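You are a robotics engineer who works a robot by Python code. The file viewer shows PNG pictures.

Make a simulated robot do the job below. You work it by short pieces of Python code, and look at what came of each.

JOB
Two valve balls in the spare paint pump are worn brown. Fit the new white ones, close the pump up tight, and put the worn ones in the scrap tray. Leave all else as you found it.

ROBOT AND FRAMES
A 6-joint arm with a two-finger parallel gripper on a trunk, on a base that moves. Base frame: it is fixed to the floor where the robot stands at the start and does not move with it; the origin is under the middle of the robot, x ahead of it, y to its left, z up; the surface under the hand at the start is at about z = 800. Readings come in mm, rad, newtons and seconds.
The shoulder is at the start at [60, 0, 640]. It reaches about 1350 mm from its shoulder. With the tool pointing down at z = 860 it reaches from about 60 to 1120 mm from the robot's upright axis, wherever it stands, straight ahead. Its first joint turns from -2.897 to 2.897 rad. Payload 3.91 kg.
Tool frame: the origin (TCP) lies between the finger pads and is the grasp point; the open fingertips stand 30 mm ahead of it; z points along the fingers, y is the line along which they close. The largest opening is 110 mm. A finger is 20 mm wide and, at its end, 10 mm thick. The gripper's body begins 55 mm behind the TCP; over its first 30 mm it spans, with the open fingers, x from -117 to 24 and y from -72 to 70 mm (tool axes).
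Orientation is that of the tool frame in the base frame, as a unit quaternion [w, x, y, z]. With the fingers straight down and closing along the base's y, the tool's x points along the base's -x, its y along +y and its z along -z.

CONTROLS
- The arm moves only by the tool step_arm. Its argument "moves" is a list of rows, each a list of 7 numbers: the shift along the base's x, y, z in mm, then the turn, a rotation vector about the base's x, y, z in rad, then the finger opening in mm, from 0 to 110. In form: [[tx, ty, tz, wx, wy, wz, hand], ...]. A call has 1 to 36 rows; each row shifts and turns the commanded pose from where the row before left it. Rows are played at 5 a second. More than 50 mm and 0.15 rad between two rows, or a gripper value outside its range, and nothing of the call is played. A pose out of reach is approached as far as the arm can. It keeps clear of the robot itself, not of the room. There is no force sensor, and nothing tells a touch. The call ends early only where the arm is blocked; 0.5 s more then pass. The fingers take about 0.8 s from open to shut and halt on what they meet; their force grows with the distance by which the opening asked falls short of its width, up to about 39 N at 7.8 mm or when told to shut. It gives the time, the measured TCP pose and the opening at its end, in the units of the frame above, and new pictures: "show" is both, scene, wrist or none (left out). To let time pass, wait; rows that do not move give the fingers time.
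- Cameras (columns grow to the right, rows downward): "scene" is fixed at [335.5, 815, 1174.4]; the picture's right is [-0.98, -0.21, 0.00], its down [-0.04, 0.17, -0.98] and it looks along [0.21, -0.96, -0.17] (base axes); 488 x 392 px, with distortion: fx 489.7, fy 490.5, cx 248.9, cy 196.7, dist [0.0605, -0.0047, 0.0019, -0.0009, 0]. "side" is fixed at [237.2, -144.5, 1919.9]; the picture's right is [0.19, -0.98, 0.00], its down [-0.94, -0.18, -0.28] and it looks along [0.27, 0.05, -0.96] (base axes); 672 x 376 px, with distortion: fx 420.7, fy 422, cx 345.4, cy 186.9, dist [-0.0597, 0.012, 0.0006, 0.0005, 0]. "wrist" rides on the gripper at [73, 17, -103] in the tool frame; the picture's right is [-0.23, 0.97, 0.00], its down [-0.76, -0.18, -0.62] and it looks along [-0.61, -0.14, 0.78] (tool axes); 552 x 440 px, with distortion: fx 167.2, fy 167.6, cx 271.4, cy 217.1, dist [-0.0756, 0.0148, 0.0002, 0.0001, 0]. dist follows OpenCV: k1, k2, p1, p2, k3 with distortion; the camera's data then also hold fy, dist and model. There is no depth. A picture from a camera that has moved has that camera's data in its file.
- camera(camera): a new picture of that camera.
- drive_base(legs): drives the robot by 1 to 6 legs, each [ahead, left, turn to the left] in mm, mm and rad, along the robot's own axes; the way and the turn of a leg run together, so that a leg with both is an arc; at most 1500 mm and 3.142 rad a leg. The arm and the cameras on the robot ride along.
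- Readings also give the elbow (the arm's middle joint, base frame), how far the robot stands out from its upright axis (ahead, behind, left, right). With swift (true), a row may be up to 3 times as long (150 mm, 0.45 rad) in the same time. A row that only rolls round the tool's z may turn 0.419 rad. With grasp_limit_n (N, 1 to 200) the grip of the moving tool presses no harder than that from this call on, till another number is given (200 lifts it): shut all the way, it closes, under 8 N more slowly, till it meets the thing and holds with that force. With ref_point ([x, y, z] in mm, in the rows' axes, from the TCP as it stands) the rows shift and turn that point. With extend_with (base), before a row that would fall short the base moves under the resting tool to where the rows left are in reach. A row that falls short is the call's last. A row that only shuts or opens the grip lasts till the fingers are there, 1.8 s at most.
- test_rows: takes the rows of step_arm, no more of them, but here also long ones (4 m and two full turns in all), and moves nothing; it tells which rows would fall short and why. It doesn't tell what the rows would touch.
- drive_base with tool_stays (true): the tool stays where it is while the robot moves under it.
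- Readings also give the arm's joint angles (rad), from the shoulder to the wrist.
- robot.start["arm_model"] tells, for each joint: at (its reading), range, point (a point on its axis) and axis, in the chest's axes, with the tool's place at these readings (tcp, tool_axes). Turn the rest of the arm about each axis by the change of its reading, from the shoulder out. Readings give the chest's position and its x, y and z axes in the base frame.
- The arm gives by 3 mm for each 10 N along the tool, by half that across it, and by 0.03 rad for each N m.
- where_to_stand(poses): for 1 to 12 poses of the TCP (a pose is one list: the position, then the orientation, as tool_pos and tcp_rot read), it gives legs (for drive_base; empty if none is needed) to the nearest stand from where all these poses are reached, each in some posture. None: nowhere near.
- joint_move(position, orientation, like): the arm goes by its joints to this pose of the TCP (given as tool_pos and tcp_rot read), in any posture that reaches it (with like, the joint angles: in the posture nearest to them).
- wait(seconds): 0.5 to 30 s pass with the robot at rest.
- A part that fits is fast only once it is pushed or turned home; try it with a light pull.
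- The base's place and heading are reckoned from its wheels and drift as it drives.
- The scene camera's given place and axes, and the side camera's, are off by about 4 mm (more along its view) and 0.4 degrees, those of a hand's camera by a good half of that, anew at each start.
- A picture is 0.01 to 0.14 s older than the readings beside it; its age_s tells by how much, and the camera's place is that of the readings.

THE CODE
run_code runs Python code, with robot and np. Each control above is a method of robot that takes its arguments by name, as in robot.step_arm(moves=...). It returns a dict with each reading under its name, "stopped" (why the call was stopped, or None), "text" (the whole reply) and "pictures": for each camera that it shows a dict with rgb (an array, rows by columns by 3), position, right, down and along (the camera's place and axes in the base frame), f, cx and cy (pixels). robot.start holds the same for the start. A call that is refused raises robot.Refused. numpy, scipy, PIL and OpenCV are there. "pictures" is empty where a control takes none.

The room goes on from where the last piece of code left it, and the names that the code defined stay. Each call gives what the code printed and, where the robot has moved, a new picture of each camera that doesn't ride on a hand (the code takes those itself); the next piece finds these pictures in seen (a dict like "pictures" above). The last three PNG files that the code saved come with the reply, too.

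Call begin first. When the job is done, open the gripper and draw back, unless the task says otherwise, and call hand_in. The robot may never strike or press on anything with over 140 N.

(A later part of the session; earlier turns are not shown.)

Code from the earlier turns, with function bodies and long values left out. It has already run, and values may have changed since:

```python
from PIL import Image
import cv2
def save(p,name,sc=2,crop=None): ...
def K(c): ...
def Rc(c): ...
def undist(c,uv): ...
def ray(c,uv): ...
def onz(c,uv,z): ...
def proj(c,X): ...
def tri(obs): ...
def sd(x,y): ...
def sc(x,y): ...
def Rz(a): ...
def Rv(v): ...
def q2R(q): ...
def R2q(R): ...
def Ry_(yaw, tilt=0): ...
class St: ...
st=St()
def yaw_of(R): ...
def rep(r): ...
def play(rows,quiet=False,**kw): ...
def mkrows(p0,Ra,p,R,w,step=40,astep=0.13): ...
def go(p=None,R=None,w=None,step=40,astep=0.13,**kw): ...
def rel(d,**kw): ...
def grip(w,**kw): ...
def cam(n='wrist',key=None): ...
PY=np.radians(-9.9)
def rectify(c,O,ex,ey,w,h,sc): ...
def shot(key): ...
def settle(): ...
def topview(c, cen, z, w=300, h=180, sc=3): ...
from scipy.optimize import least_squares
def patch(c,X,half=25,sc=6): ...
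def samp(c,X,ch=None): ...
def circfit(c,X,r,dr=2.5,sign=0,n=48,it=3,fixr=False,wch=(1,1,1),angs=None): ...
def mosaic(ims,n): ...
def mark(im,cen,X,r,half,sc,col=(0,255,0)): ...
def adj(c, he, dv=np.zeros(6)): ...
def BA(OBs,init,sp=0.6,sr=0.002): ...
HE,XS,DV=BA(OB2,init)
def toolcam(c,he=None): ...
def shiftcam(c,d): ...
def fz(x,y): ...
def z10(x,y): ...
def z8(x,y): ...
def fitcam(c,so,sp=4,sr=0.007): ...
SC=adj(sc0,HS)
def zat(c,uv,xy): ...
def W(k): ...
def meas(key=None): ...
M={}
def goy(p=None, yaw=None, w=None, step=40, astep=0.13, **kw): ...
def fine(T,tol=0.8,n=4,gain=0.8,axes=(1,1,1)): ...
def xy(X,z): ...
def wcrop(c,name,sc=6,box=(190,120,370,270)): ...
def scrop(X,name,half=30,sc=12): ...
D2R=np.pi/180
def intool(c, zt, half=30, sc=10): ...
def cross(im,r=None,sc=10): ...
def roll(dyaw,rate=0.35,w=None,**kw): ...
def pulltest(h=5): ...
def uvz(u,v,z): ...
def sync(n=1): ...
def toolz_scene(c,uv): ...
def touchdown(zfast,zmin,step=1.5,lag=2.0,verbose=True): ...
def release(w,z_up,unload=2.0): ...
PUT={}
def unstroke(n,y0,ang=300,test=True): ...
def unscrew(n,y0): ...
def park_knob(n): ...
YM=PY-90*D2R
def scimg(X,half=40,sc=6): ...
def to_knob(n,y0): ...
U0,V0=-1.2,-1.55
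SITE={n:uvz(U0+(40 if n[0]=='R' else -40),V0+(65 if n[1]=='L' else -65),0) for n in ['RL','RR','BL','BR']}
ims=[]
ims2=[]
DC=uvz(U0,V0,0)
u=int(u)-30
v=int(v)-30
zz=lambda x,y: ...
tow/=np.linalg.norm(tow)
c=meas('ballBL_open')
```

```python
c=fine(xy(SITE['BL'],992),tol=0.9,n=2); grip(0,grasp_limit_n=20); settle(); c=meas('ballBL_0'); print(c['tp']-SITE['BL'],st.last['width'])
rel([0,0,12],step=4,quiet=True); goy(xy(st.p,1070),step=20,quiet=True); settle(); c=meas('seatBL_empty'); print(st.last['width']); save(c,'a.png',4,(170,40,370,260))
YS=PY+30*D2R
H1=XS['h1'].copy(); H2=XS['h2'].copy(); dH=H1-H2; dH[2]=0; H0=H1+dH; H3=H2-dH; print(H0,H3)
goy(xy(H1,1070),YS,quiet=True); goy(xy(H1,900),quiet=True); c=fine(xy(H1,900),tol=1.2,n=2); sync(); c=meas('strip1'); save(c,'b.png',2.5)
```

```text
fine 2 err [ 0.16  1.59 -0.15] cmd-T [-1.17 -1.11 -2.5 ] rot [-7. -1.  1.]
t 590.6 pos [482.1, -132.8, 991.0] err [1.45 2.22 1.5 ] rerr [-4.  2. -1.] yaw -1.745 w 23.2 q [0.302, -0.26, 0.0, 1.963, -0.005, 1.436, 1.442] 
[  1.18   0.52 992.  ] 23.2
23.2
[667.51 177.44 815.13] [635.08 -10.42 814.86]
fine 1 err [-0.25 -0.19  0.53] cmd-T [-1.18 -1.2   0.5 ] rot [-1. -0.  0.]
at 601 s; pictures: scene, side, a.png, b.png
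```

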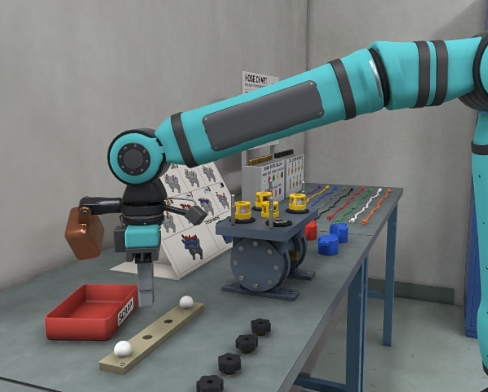

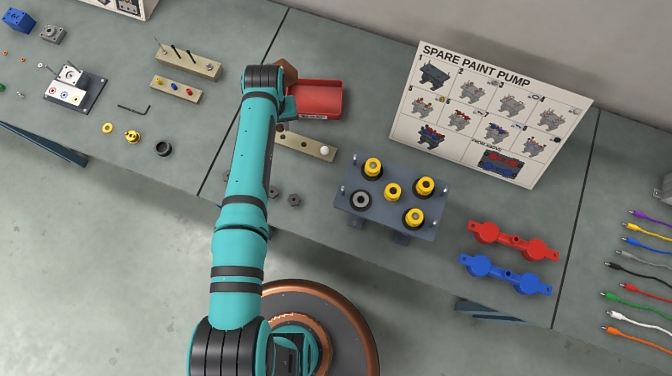

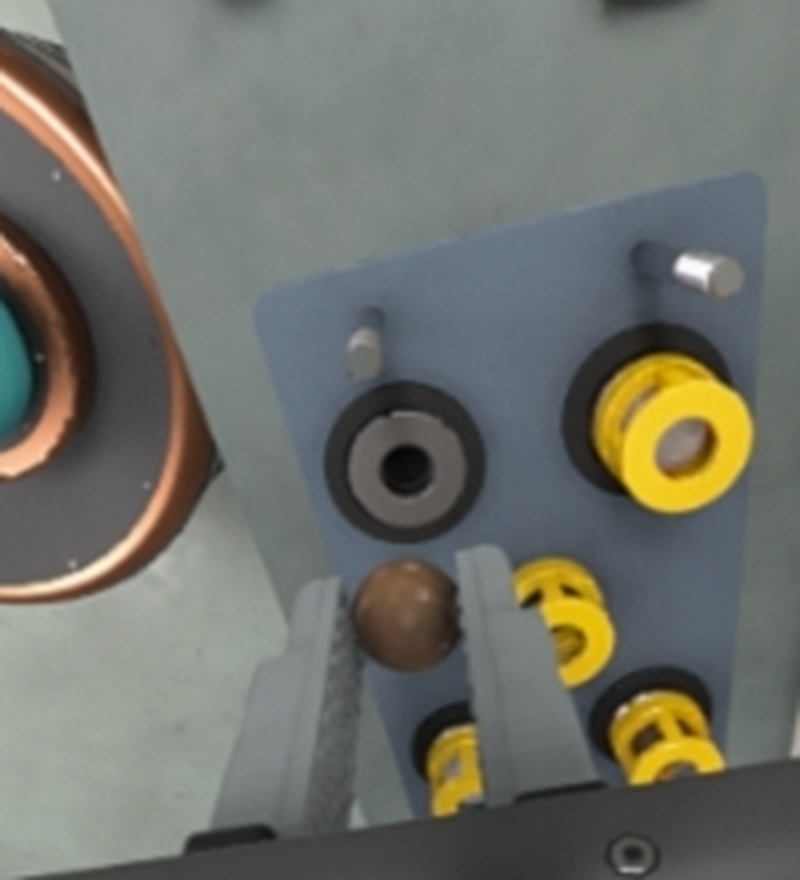

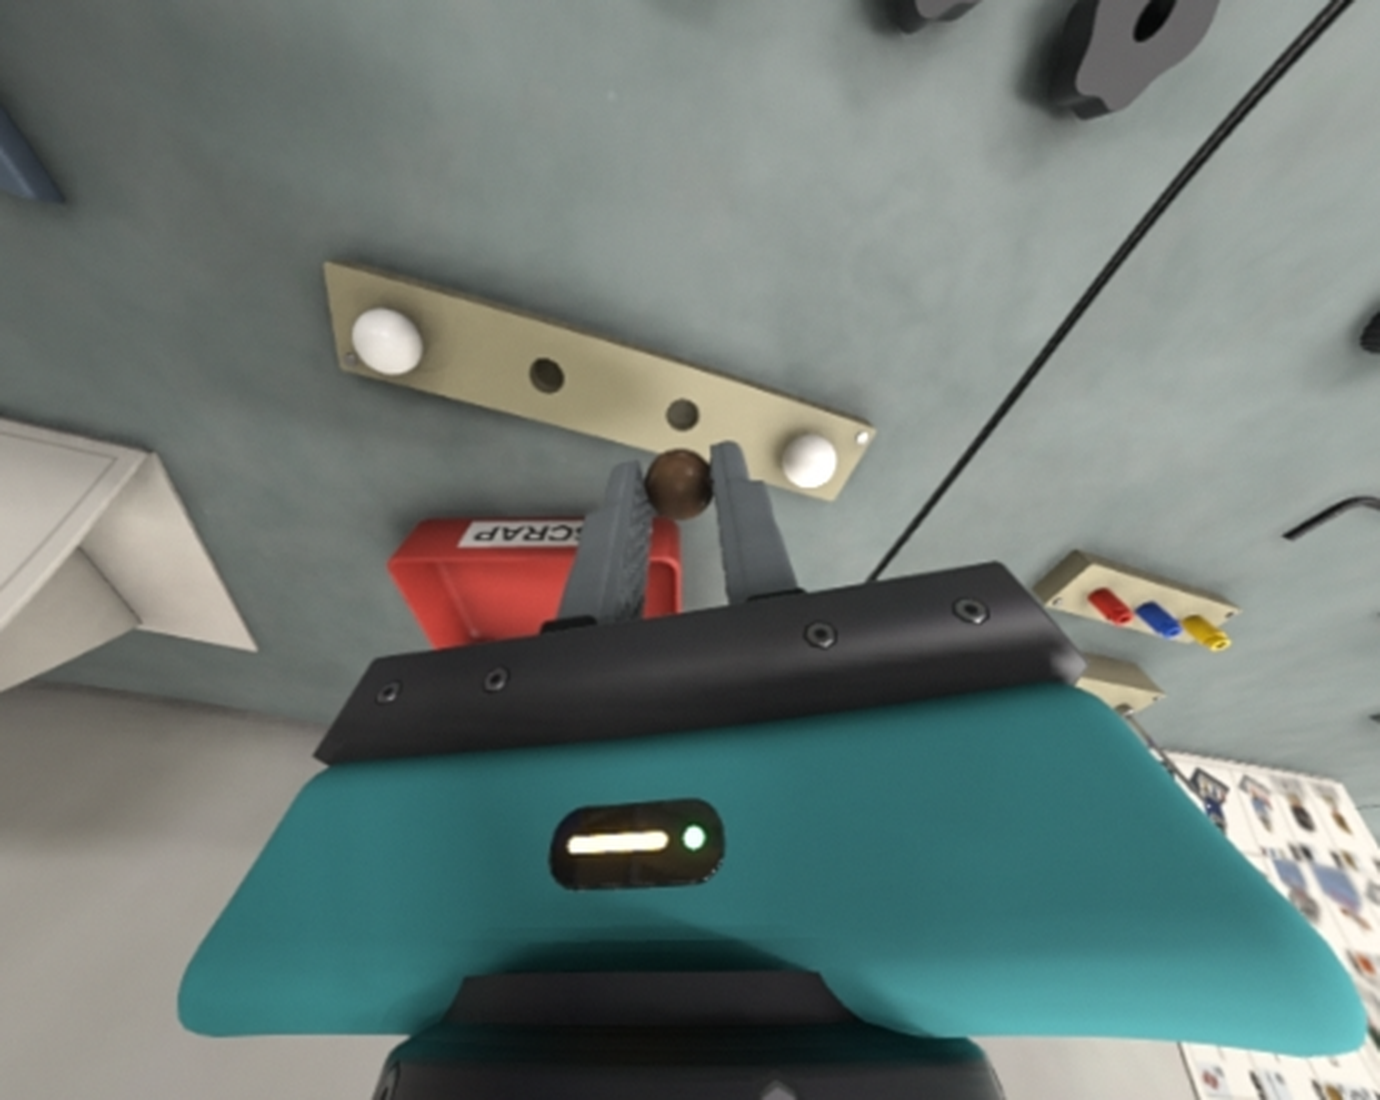

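```python
for H in (H1,H2):
    X,r,e=circfit(c,H,7.5,dr=3,sign=1,it=4); print(X-H,r,e)
t=toolcam(c); o,d=ray(t,((680+.5)/2.5-.5,(484+.5)/2.5-.5)); print('ball in tool',o+d*(23-o[2])/d[2])
goy(xy(H1,860),step=15,quiet=True); c=fine(xy(H1,858),tol=1,n=3); sync()
c=touchdown(852,842,lag=2.0); wcrop(c,'a.png')
PUT['wBL']=release(42,905,unload=1.5); c=meas(); wcrop(c,'b.png',4,(120,80,380,260)); print(PUT['wBL']['tp']-H1)
```

```text
[-0.31  1.47  0.  ] 7.6516393801152995 0.08114891369011501
[-0.36  1.62  0.  ] 7.696955044480246 0.1039151057205687
ball in tool [-0.54  0.26 23.  ]
fine 2 err [-0.32 -0.06  0.39] cmd-T [-2.91 -0.93 -0.15] rot [-1. -1.  1.]
touch [(850.5, 851.5), (849.0, 851.0), (847.5, 849.1), (846.0, 848.0), (844.5, 847.8), (843.0, 847.2)]
[-1.21 -0.52 32.05]
at 613 s; pictures: scene, side, a.png, b.png
```

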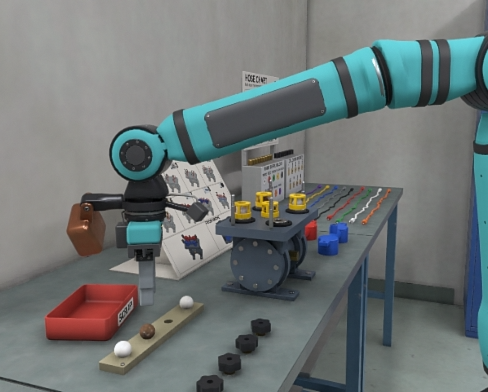

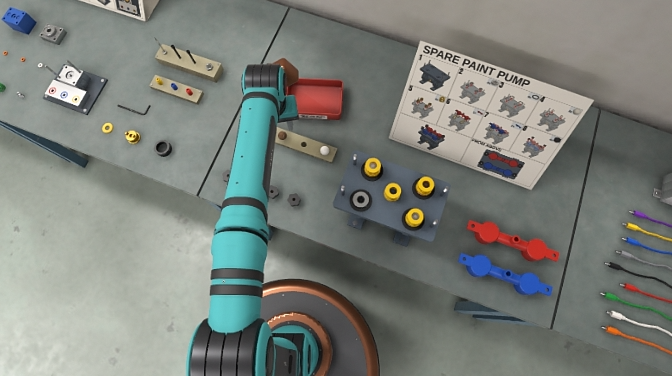

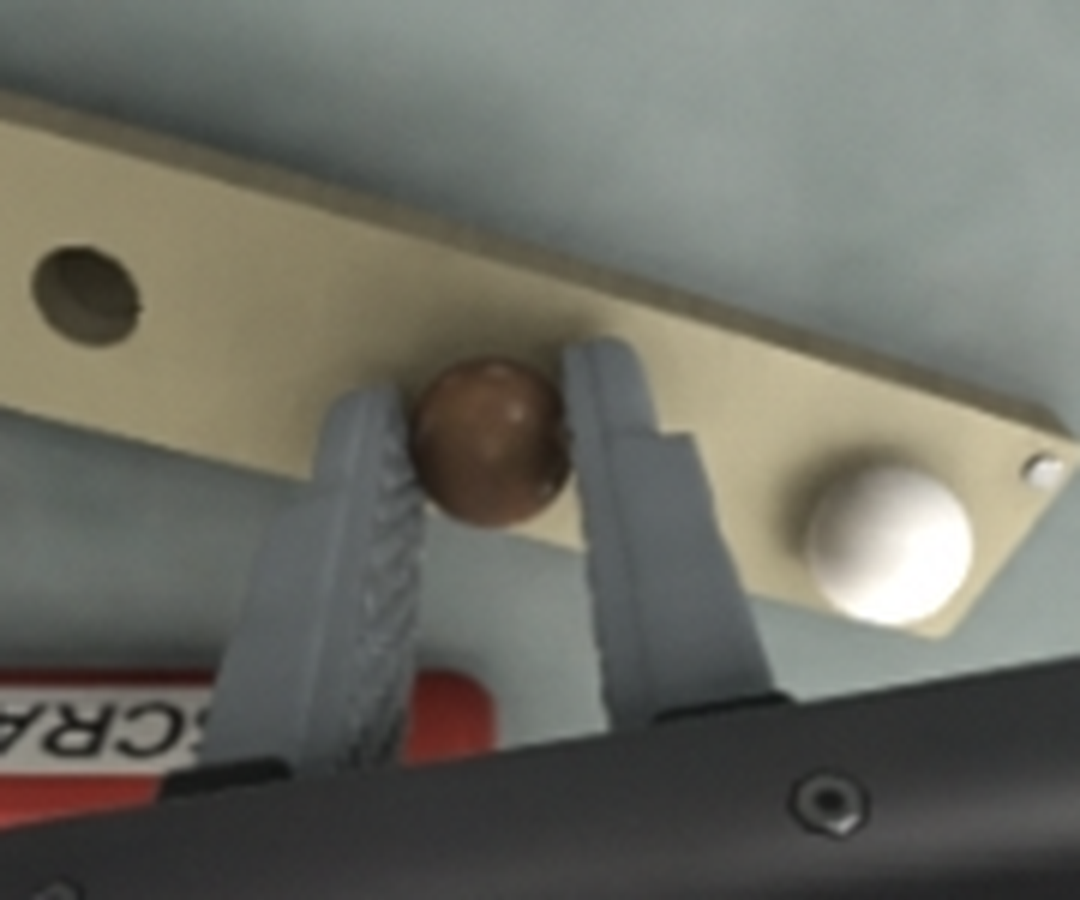

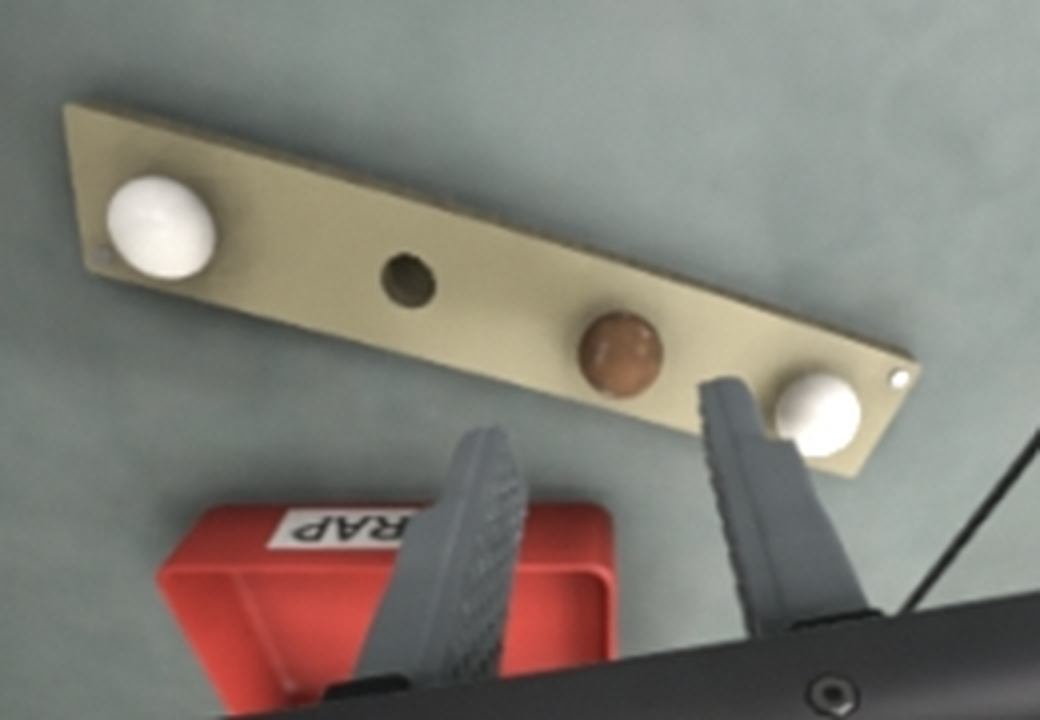

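```python
def pick_ball(H,z,yaw,zup=905):
    goy(xy(H,zup),yaw,42,quiet=True); goy(xy(H,z+28),quiet=True); c=fine(xy(H,z+28),tol=1.2,n=2); sync()
    goy(xy(H,z+3),step=12,quiet=True); c=fine(xy(H,z),tol=0.9,n=3); wcrop(c,'a.png',4)
    grip(0,grasp_limit_n=20,quiet=True); settle(); c=meas(); print('grasp',c['tp']-xy(H,z),st.last['width'])
    rel([0,0,12],step=4,quiet=True); goy(xy(st.p,zup),step=20,quiet=True); settle(); c=meas(); print(st.last['width']); return c
off=np.array([0,0.7,0])
c=pick_ball(H0+off,848,YS); wcrop(c,'b.png',4)
goy(xy(st.p,1070),quiet=True); goy(xy(SITE['BL'],1070),YM,quiet=True); goy(xy(SITE['BL'],1030),quiet=True); c=fine(xy(SITE['BL'],1030),tol=1,n=3); sync(); c=meas('newBL_above'); wcrop(c,'c.png',5)
X,r,e=circfit(c,xy(SITE['BL'],953.5),27,dr=2.5,sign=1,wch=(-0.5,0,1),it=4); print(X-SITE['BL'],r,e)
```

```text
fine 1 err [-0.6  -0.17  0.36] cmd-T [-0.41 -0.17 -1.47] rot [ 4. -2.  0.]
fine 1 err [ 0.42 -0.4   0.37] cmd-T [-0.06 -0.13  0.9 ] rot [ 3. -1.  1.]
grasp [-0.13  0.88  0.96] 23.7
23.7
fine 0 err [0.94 0.28 0.59] cmd-T [0. 0. 0.] rot [ 1. -3.  5.]
[ -0.98  -1.14 953.5 ] 27.093861524822845 0.1975156663285316
at 627 s; pictures: scene, side, a.png, b.png, c.png
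```

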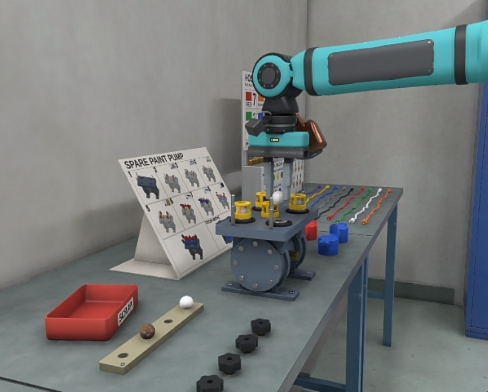

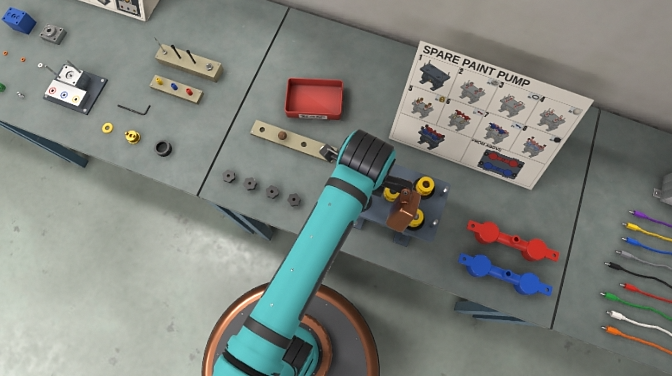

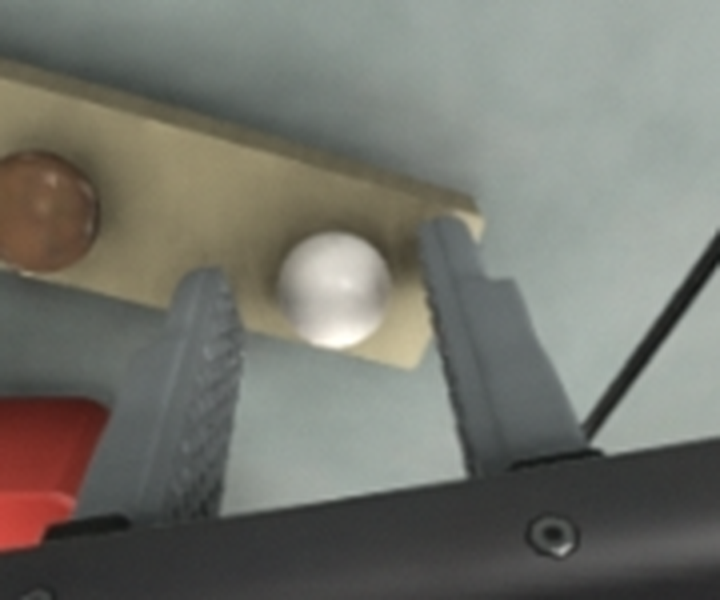

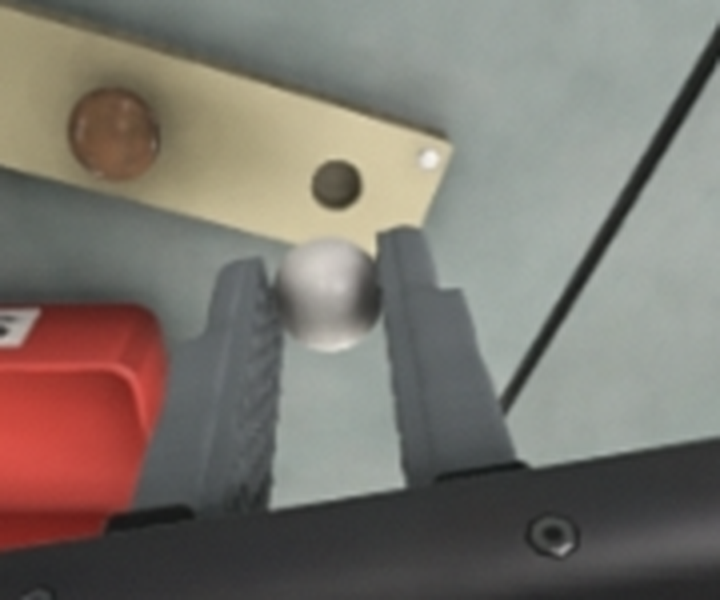

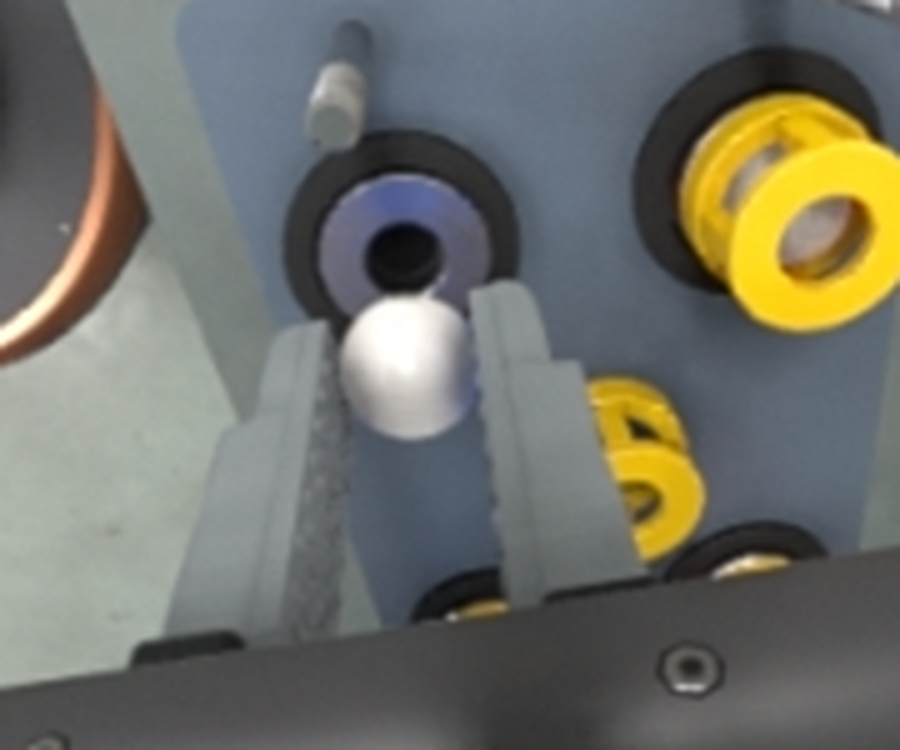

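```python
def seat_ball(n):
    goy(xy(SITE[n],1004),step=12,quiet=True); c=fine(xy(SITE[n],1002),tol=1,n=3); sync()
    c=touchdown(997,987,lag=2.0); wcrop(c,'a.png',5); print(c['tp']-SITE[n])
    release(42,1050,unload=1.5); c=meas(); wcrop(c,'b.png',5,(170,60,370,240)); scrop(xy(SITE[n],975),'c.png',30,12)
seat_ball('BL')
```

```text
fine 2 err [-0.37  0.9  -0.01] cmd-T [1.89 0.45 1.3 ] rot [-1. -4.  1.]
touch [(995.5, 996.6), (994.0, 993.9), (992.5, 993.0), (991.0, 993.4)]
[  1.     0.54 993.44]
at 639 s; pictures: scene, side, a.png, b.png, c.png
```

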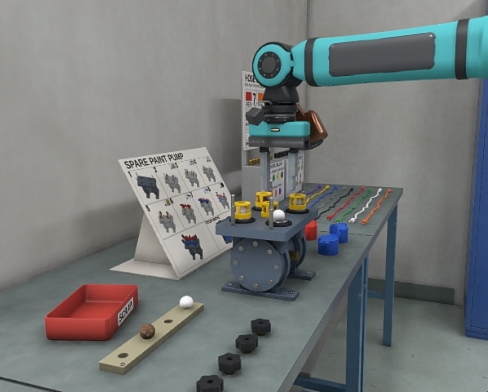

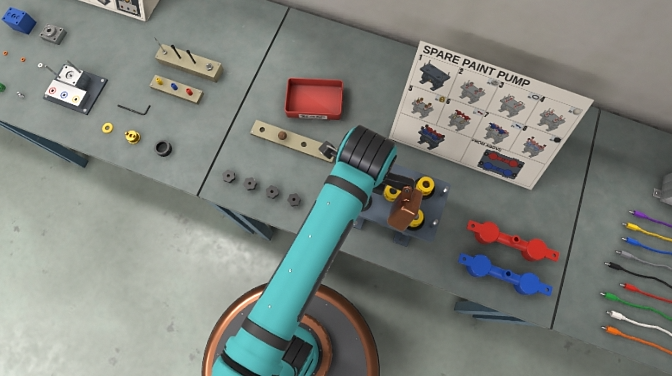

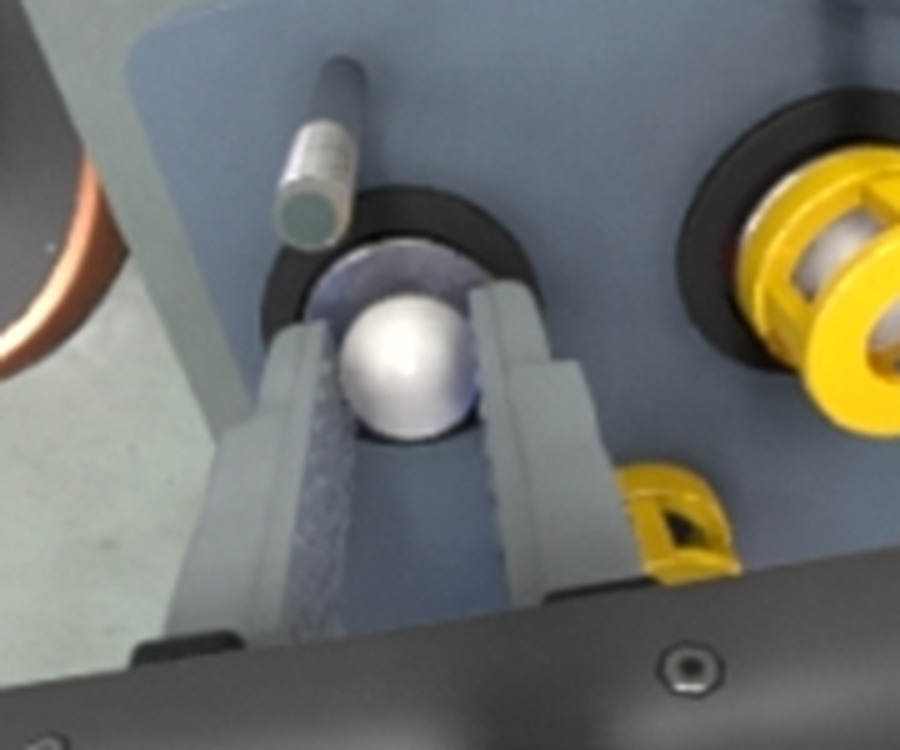

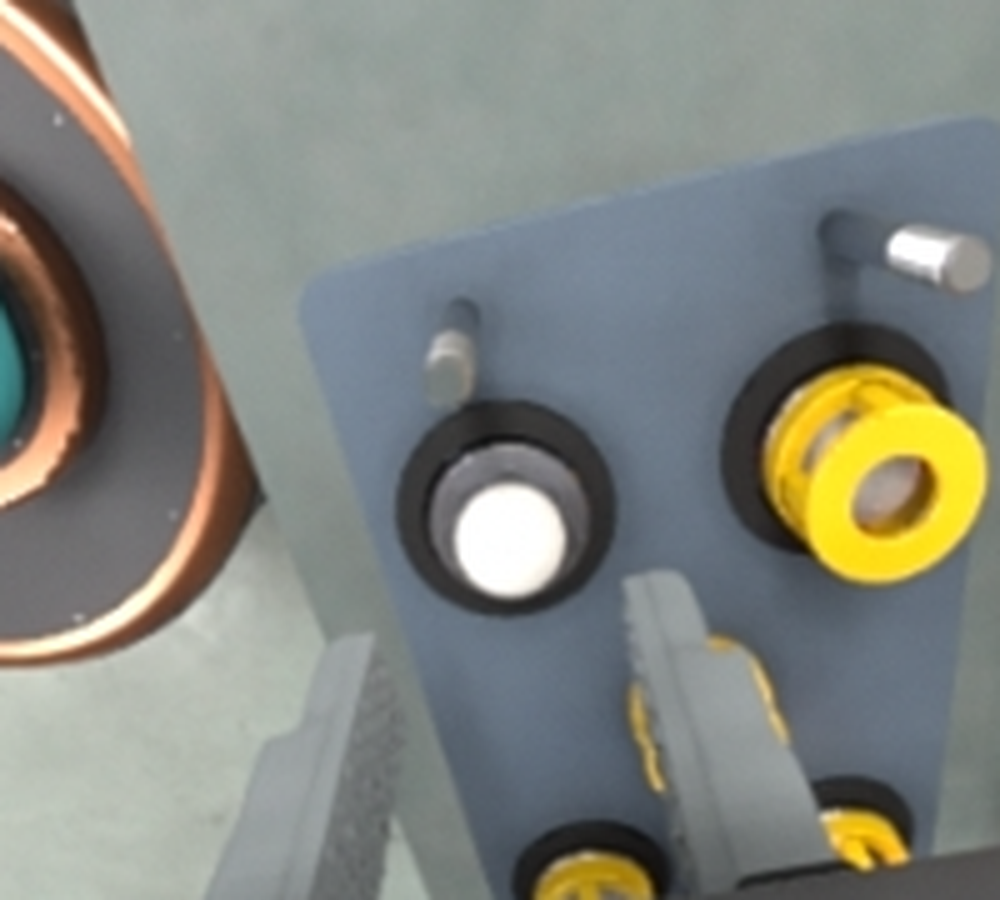

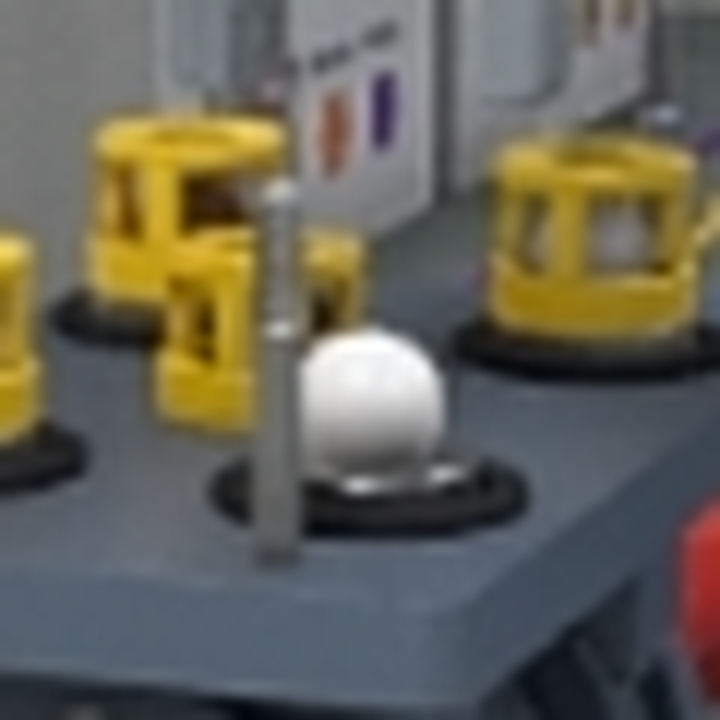

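```python
def edgepts(c,X,r,dr,sign,wch,n=64,angs=None,ming=1.0):
    th=np.linspace(0,2*np.pi,n,endpoint=False) if angs is None else np.array(angs)
    D=np.c_[np.cos(th),np.sin(th),0*th]; rs=r+np.linspace(-dr,dr,61)
    Pp=np.array(X)+D[:,None,:]*rs[None,:,None]
    I=samp(c,Pp); g=np.gradient(I,axis=1)/(rs[1]-rs[0])
    G=np.linalg.norm(g,axis=2) if sign==0 else sign*(g@np.array(wch,float))
    j=G.argmax(1); pts=Pp[np.arange(len(th)),j]; uv=proj(c,pts)
    ok=(j>1)&(j<59)&(G.max(1)>ming)&(uv[:,0]>2)&(uv[:,0]<549)&(uv[:,1]>2)&(uv[:,1]<437)
    return uv[ok],G.max(1)[ok],I[ok,0],I[ok,-1]
def isyel(I): return (I[:,0]>120)&(I[:,0]-I[:,2]>70)&(I[:,1]-I[:,2]>50)
def isdeck(I): return (I[:,2]-I[:,0]>8)&(I[:,2]>55)&(I[:,2]-I[:,0]<60)
def isblack(I): return I.max(1)<75
def rays(c,uv):
    n=undist(c,uv); return np.c_[n,np.ones(len(n))]@Rc(c)
def locate(c,rings=(),cages=(),extra=(),verbose=True,show=None):
    d=np.zeros(3)
    for it in range(3):
        cc=shiftcam(c,d); E=[]; dr=3 if it==0 else 2
        for n in rings:
            X=xy(SITE[n],953.5); uv,G,Ii,Io=edgepts(cc,X,27,dr,1,(-0.5,0,1),ming=4)
            k=isblack(Ii)&isdeck(Io)
            if k.sum()>6: E.append((X,27,uv[k]))
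        for n in cages:
            X=xy(SITE[n],988); uv,G,Ii,Io=edgepts(cc,X,18.1,dr,-1,(1,1,-0.5),ming=30)
            k=isyel(Ii)&~isyel(Io)
            if k.sum()>6: E.append((X,18.1,uv[k]))
        for X,r,sign,wch,fi,fo in extra:
            uv,G,Ii,Io=edgepts(cc,X,r,dr,sign,wch,ming=5); k=fi(Ii)&fo(Io)
            if k.sum()>6: E.append((X,r,uv[k]))
        RD=[(X,r,rays(c,uv)) for X,r,uv in E]
        def f(x):
            o=np.array(c['position'])+x; out=[]
            for X,r,D in RD:
                p=o+D*((X[2]-o[2])/D[:,2])[:,None]; out.append((np.linalg.norm(p[:,:2]-X[:2],axis=1)-r)/0.5)
            return np.r_[np.concatenate(out),x[:2]/3,x[2]/0.4]
        s=least_squares(f,d,loss='soft_l1',f_scale=0.7); d=s.x
    if verbose: print('locate',d,'n',[len(e[2]) for e in E],'rms',round(float(np.sqrt(np.mean(s.fun**2))*.5),2))
    if show:
        im=cv2.resize(c['rgb'],None,fx=3,fy=3,interpolation=cv2.INTER_CUBIC)
        for X,r,uv in E:
            for p in uv: cv2.circle(im,(int((p[0]+.5)*3),int((p[1]+.5)*3)),1,(0,255,0),-1)
        save(im[:800,300:1400],show,1)
    o=shiftcam(c,d); o['tp']=c['tp']+d; return o
def cage_in_tool(c,zt):
    t=toolcam(c); X,r,e=circfit(t,np.array([0,0,zt]),18.1,dr=2.5,sign=-1,wch=(1,1,-0.5),it=4); return X,r,e
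for k in ['gBL_open','gBL_0','gBL_1','gBL_4']:
    c=locate(M[k],['BL','RL'],['RL'],show='a.png'); zt=(locate(M['gBL_0'],['BL','RL'],['RL'],verbose=False)['tp'][2] if k!='gBL_open' else c['tp'][2])-988
    X,r,e=cage_in_tool(c,zt); print(k,c['tp']-SITE['BL'],X,round(r,2),round(e,2),'cage world',c['tp']+c['tR']@X-SITE['BL'])
goy(xy(DC,1050),YM,52,quiet=True); c=fine(xy(DC,1050),tol=1.2,n=2); sync(); c=meas()
X,r,e=circfit(c,xy(DC,981),18.1,dr=2.5,sign=-1,wch=(1,1,-0.5),it=4); print(X-DC,r,e); GP=X.copy()
goy(xy(GP,992),step=15,quiet=True); c=fine(xy(GP,987)); wcrop(c,'b.png',5)
print(cage_in_tool(c,c['tp'][2]-981))
```

```text
locate [ 0.29 -0.57 -1.38] n [32, 42, 50] rms 0.64
gBL_open [  0.68   0.59 994.41] [-0.4   0.02  6.41] 18.29 0.33 cage world [  0.64   0.18 988.  ]
locate [ 0.65 -1.16 -0.98] n [22, 42, 51] rms 0.61
gBL_0 [  0.01  -0.61 991.12] [1.02 0.23 3.12] 18.26 0.33 cage world [  0.4    0.36 988.  ]
locate [ 0.64  0.04 -0.77] n [25, 42, 53] rms 0.61
gBL_1 [ -0.21  -0.46 995.37] [1.04 0.25 3.12] 18.27 0.34 cage world [  0.21   0.53 992.25]
locate [ 1.27  0.62 -0.73] n [34, 43, 51] rms 0.53
gBL_4 [   0.71   -0.59 1022.96] [1.04 0.26 3.12] 18.26 0.32 cage world [   1.14    0.38 1019.84]
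fine 1 err [ 0.4  -0.64  0.5 ] cmd-T [ 1.51 -0.29 -1.62] rot [-2. -1. -3.]
[  1.2    0.86 981.  ] 18.285779432696167 0.14431179360448718
fine 3 err [ 0.06  0.75 -0.26] cmd-T [-2.17 -0.07  3.12] rot [-3. -0. -4.]
(array([ 0.06, -0.12,  5.74]), np.float64(18.261965586323686), 0.33833476350329206)
at 643 s; pictures: scene, side, a.png, b.png
```

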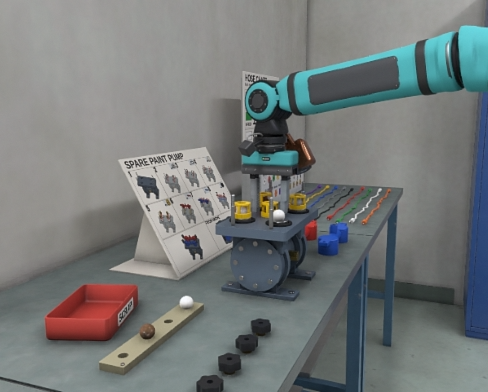

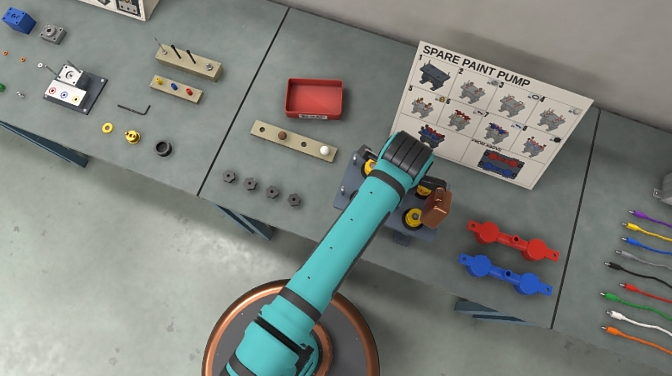

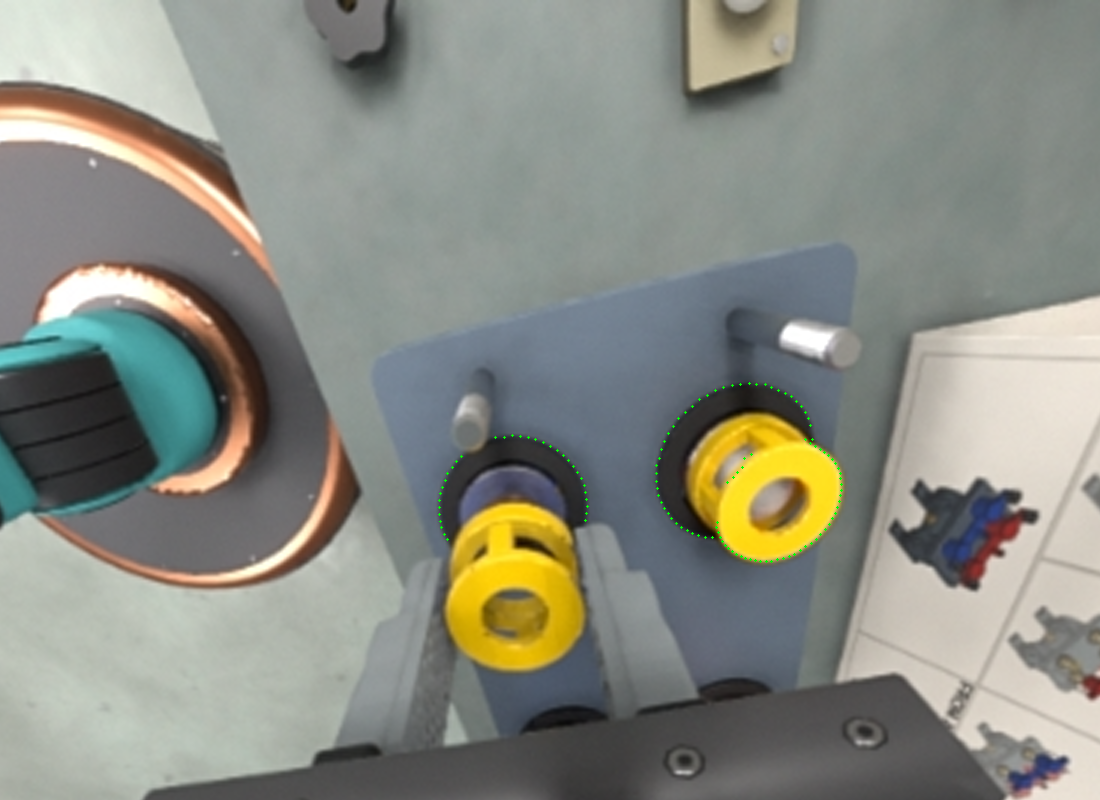

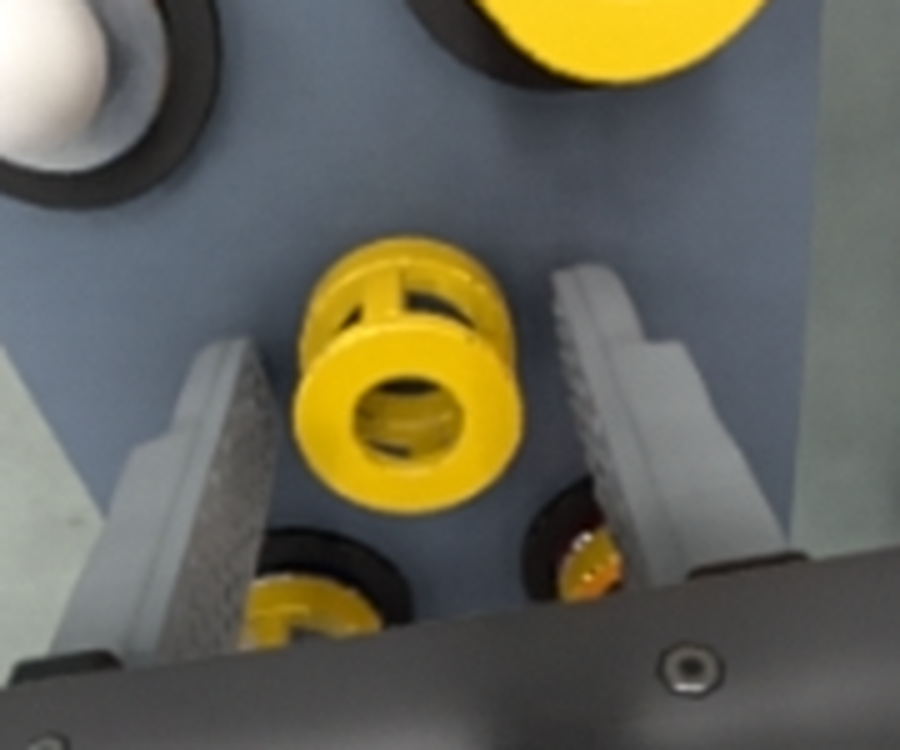

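```python
grip(0,grasp_limit_n=25); settle(); c=meas(); ZT=c['tp'][2]-981; print(ZT)
rel([0,0,10],step=4,quiet=True); goy(xy(st.p,1058),step=20,quiet=True)
goy(xy(SITE['BL'],1058),step=20,quiet=True); goy(xy(SITE['BL'],1022),step=12,quiet=True); settle()
def vfine(errfn,tol=0.45,n=6,gain=0.75):
    for i in range(n+1):
        c=meas(); e=errfn(c)
        if np.abs(e[:2]).max()<tol or i==n: break
        rel([-gain*e[0],-gain*e[1],0],quiet=True); play([[0,0,0,0,0,0,st.w]],quiet=True)
    print('vfine',i,'err',e[:2],'tcp z',round(c['tp'][2],1)); return c,e
def cage_err(n,rings,cages,ref=(0,0)):
    def f(c):
        c2=locate(c,rings,cages,verbose=False); X,r,e=cage_in_tool(c,ZT)
        return (c2['tp']+c2['tR']@X-SITE[n])[:2]-ref
    return f
fe=cage_err('BL',['BL','RL'],['RL'],np.array([0.4,0.3]))
c,e=vfine(fe); print(cage_in_tool(c,ZT)); wcrop(c,'a.png',5); scrop(xy(SITE['BL'],985),'b.png',30,12);
```

```text
t 643.7 pos [510.6, -202.8, 986.5] err [ 1.52  1.22 -3.62] rerr [-1.  2. -4.] yaw -1.748 w 36.6 q [0.424, -0.169, 0.0, 1.895, -0.002, 1.415, 1.323] 
5.799734376863967
vfine 6 err [ 0.45 -0.24] tcp z 1019.3
(array([0.5 , 0.08, 5.8 ]), np.float64(18.25922198623846), 0.369232995901435)
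at 654 s; pictures: scene, side, a.png, b.png
```

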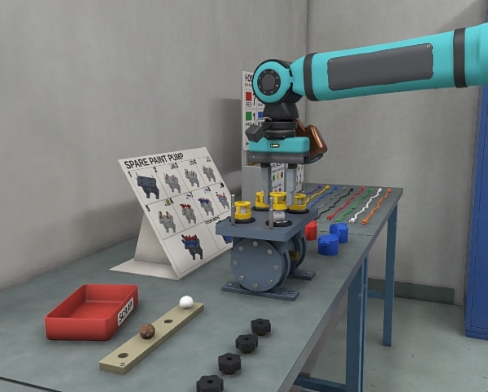

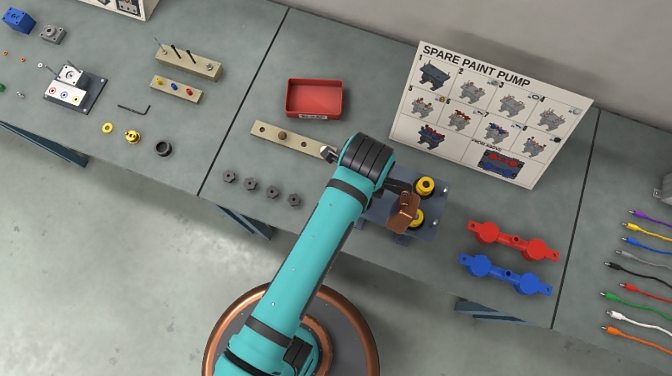

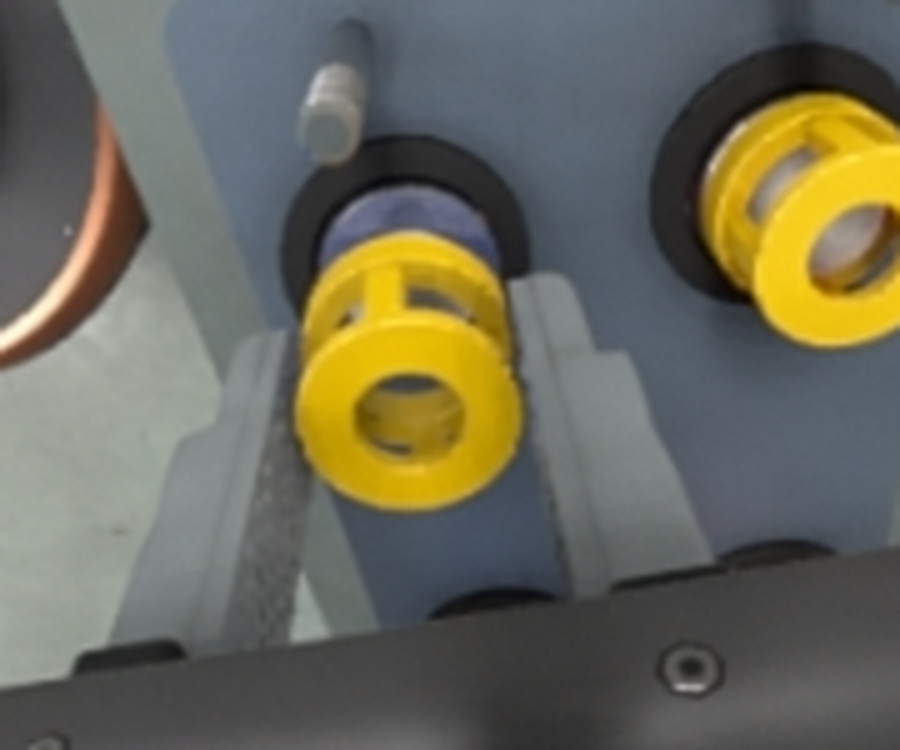

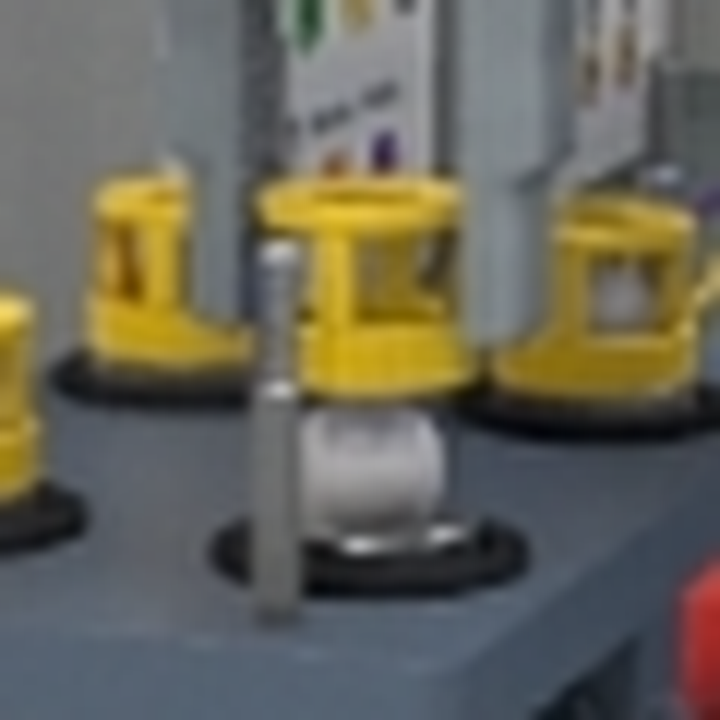

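```python
def vdown(errfn,zexp,zmin,step=3,fstep=1.2,lag=2.2,gain=0.6,dead=0.3):
    c=meas(); offs=[c['tp'][2]-st.p[2]]; e=errfn(c); zs=c['tp'][2]
    while True:
        off=np.mean(offs[-4:]); zc=st.p[2]+off
        if zc<zmin: print('zmin'); break
        s=step if zc>zexp+step+1.5 else fstep
        ee=np.where(np.abs(e[:2])>dead,e[:2],0).clip(-1.5,1.5)
        rel([-gain*ee[0],-gain*ee[1],-s],quiet=True); play([[0,0,0,0,0,0,st.w]],quiet=True)
        c=meas(); e=errfn(c); l=c['tp'][2]-st.p[2]-off
        print('z %.1f lag %.1f'%(c['tp'][2],l),e)
        if l>lag: break
        if l<1.0 and c['tp'][2]>zexp+1.5: offs.append(c['tp'][2]-st.p[2])
    return c
c=vdown(fe,993.8,988); wcrop(c,'a.png',5); scrop(xy(SITE['BL'],985),'b.png',30,12);
```

```text
z 1017.2 lag 0.9 [ 0.53 -0.8 ]
z 1014.1 lag 0.3 [-0.77  0.55]
z 1011.0 lag 0.1 [0.22 0.18]
z 1007.9 lag 0.0 [ 0.13 -0.22]
z 1004.8 lag -0.3 [-0.31 -0.34]
z 1002.4 lag 0.5 [-0.43 -0.46]
z 999.6 lag 0.6 [0.34 0.28]
z 995.9 lag -0.3 [-0.73 -0.81]
z 994.4 lag -0.6 [ 0.27 -0.27]
z 994.9 lag 1.2 [0.02 0.29]
z 994.8 lag 2.3 [0.55 0.24]
at 663 s; pictures: scene, side, a.png, b.png
```

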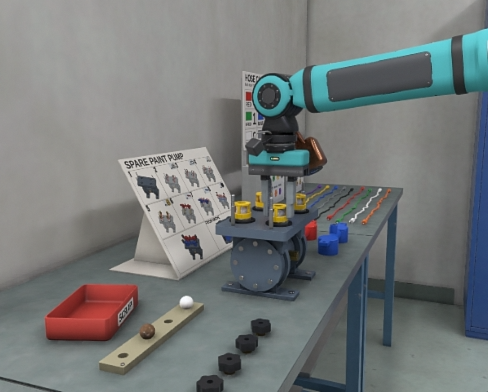

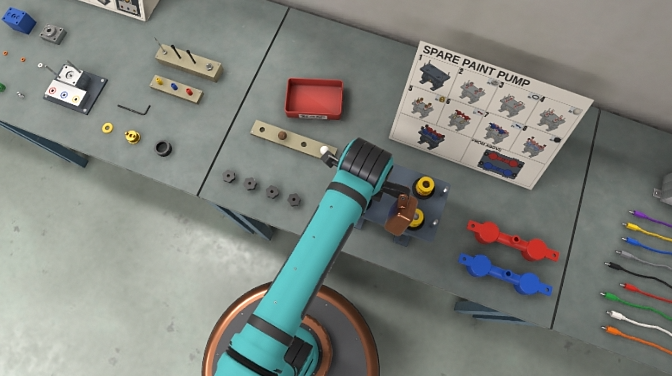

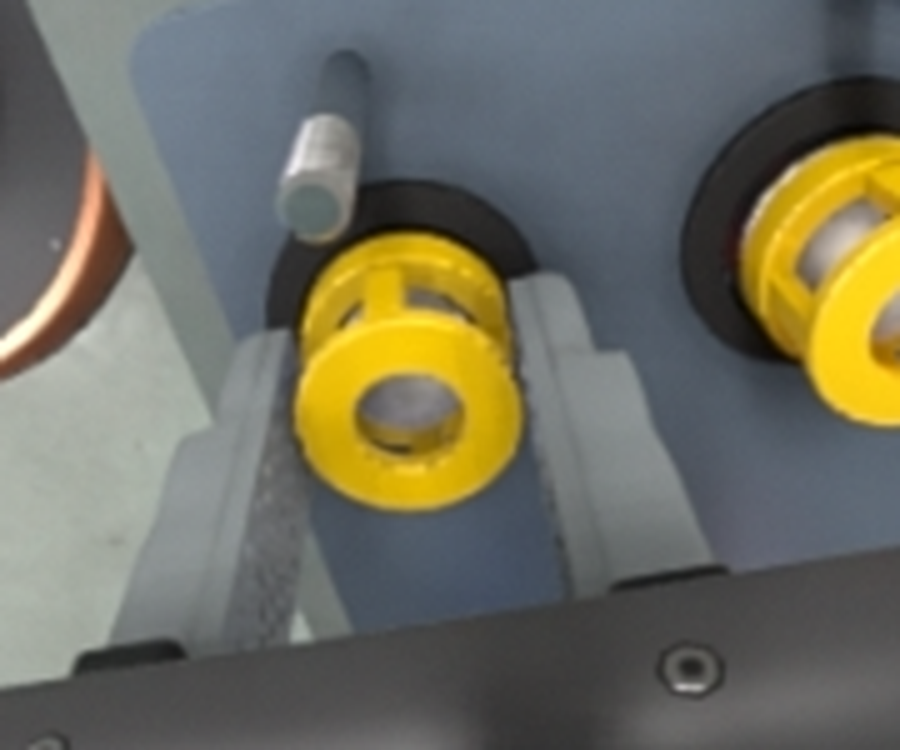

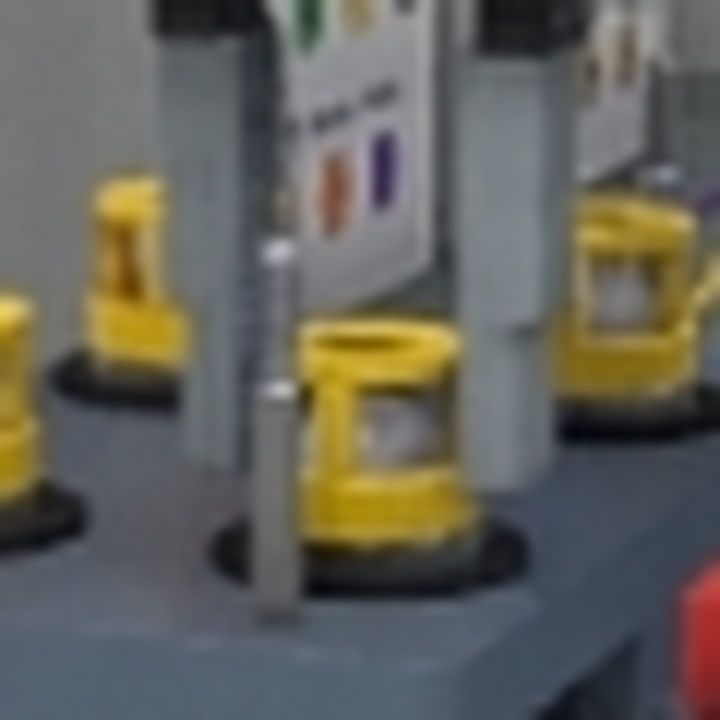

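```python
release(52,1060,unload=1.5)
goy(uvz(0,30,1075),YM,110,quiet=True); settle(); c=meas('chk1'); c2=locate(c,['BL','RL','RR','BR'],['RL','RR','BR']); o2=locate(M['o2'],['BL','RL','RR','BR'],['RL','RR','BR'])
for cc in (o2,c2):
    X,r,e=circfit(cc,xy(SITE['BL'],988),18.1,dr=2.5,sign=-1,wch=(1,1,-0.5),it=4); print(X-SITE['BL'],r,e)
save(np.hstack([patch(o2,xy(SITE['BL'],988),35,8),patch(c2,xy(SITE['BL'],988),35,8)]),'a.png',1)
goy(xy(SITE['RR'],1060),YM,52,quiet=True); c=fine(xy(SITE['RR'],1060),tol=1.2,n=2); sync()
goy(xy(SITE['RR'],1000),step=15,quiet=True); c=fine(xy(SITE['RR'],993.5)); c=meas('gRR_open'); wcrop(c,'b.png',5); c2=locate(c,['RR','BR'],['BR']); print(cage_in_tool(c,c2['tp'][2]-988))
```

```text
locate [ 0.42 -0.02 -0.95] n [41, 39, 42, 43, 47, 43, 43] rms 0.62
locate [ 0.35  0.18 -1.7 ] n [41, 41, 43, 43, 47, 43, 43] rms 0.63
[  0.59  -0.07 988.  ] 18.1326970678317 0.15693325152717055
[  0.87   0.41 988.  ] 18.142658883295617 0.16550659159681466
fine 1 err [0.99 0.93 1.03] cmd-T [ 0.18 -0.6   1.61] rot [-7.  1. -2.]
fine 2 err [ 0.61  0.16 -0.24] cmd-T [-0.76  3.39  1.54] rot [-6.  1. -3.]
locate [-0.38  0.08 -1.16] n [33, 31, 48] rms 0.47
(array([-0.29, -0.11,  4.1 ]), np.float64(18.37733893392942), 0.3206453351881832)
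at 675 s; pictures: scene, side, a.png, b.png
```

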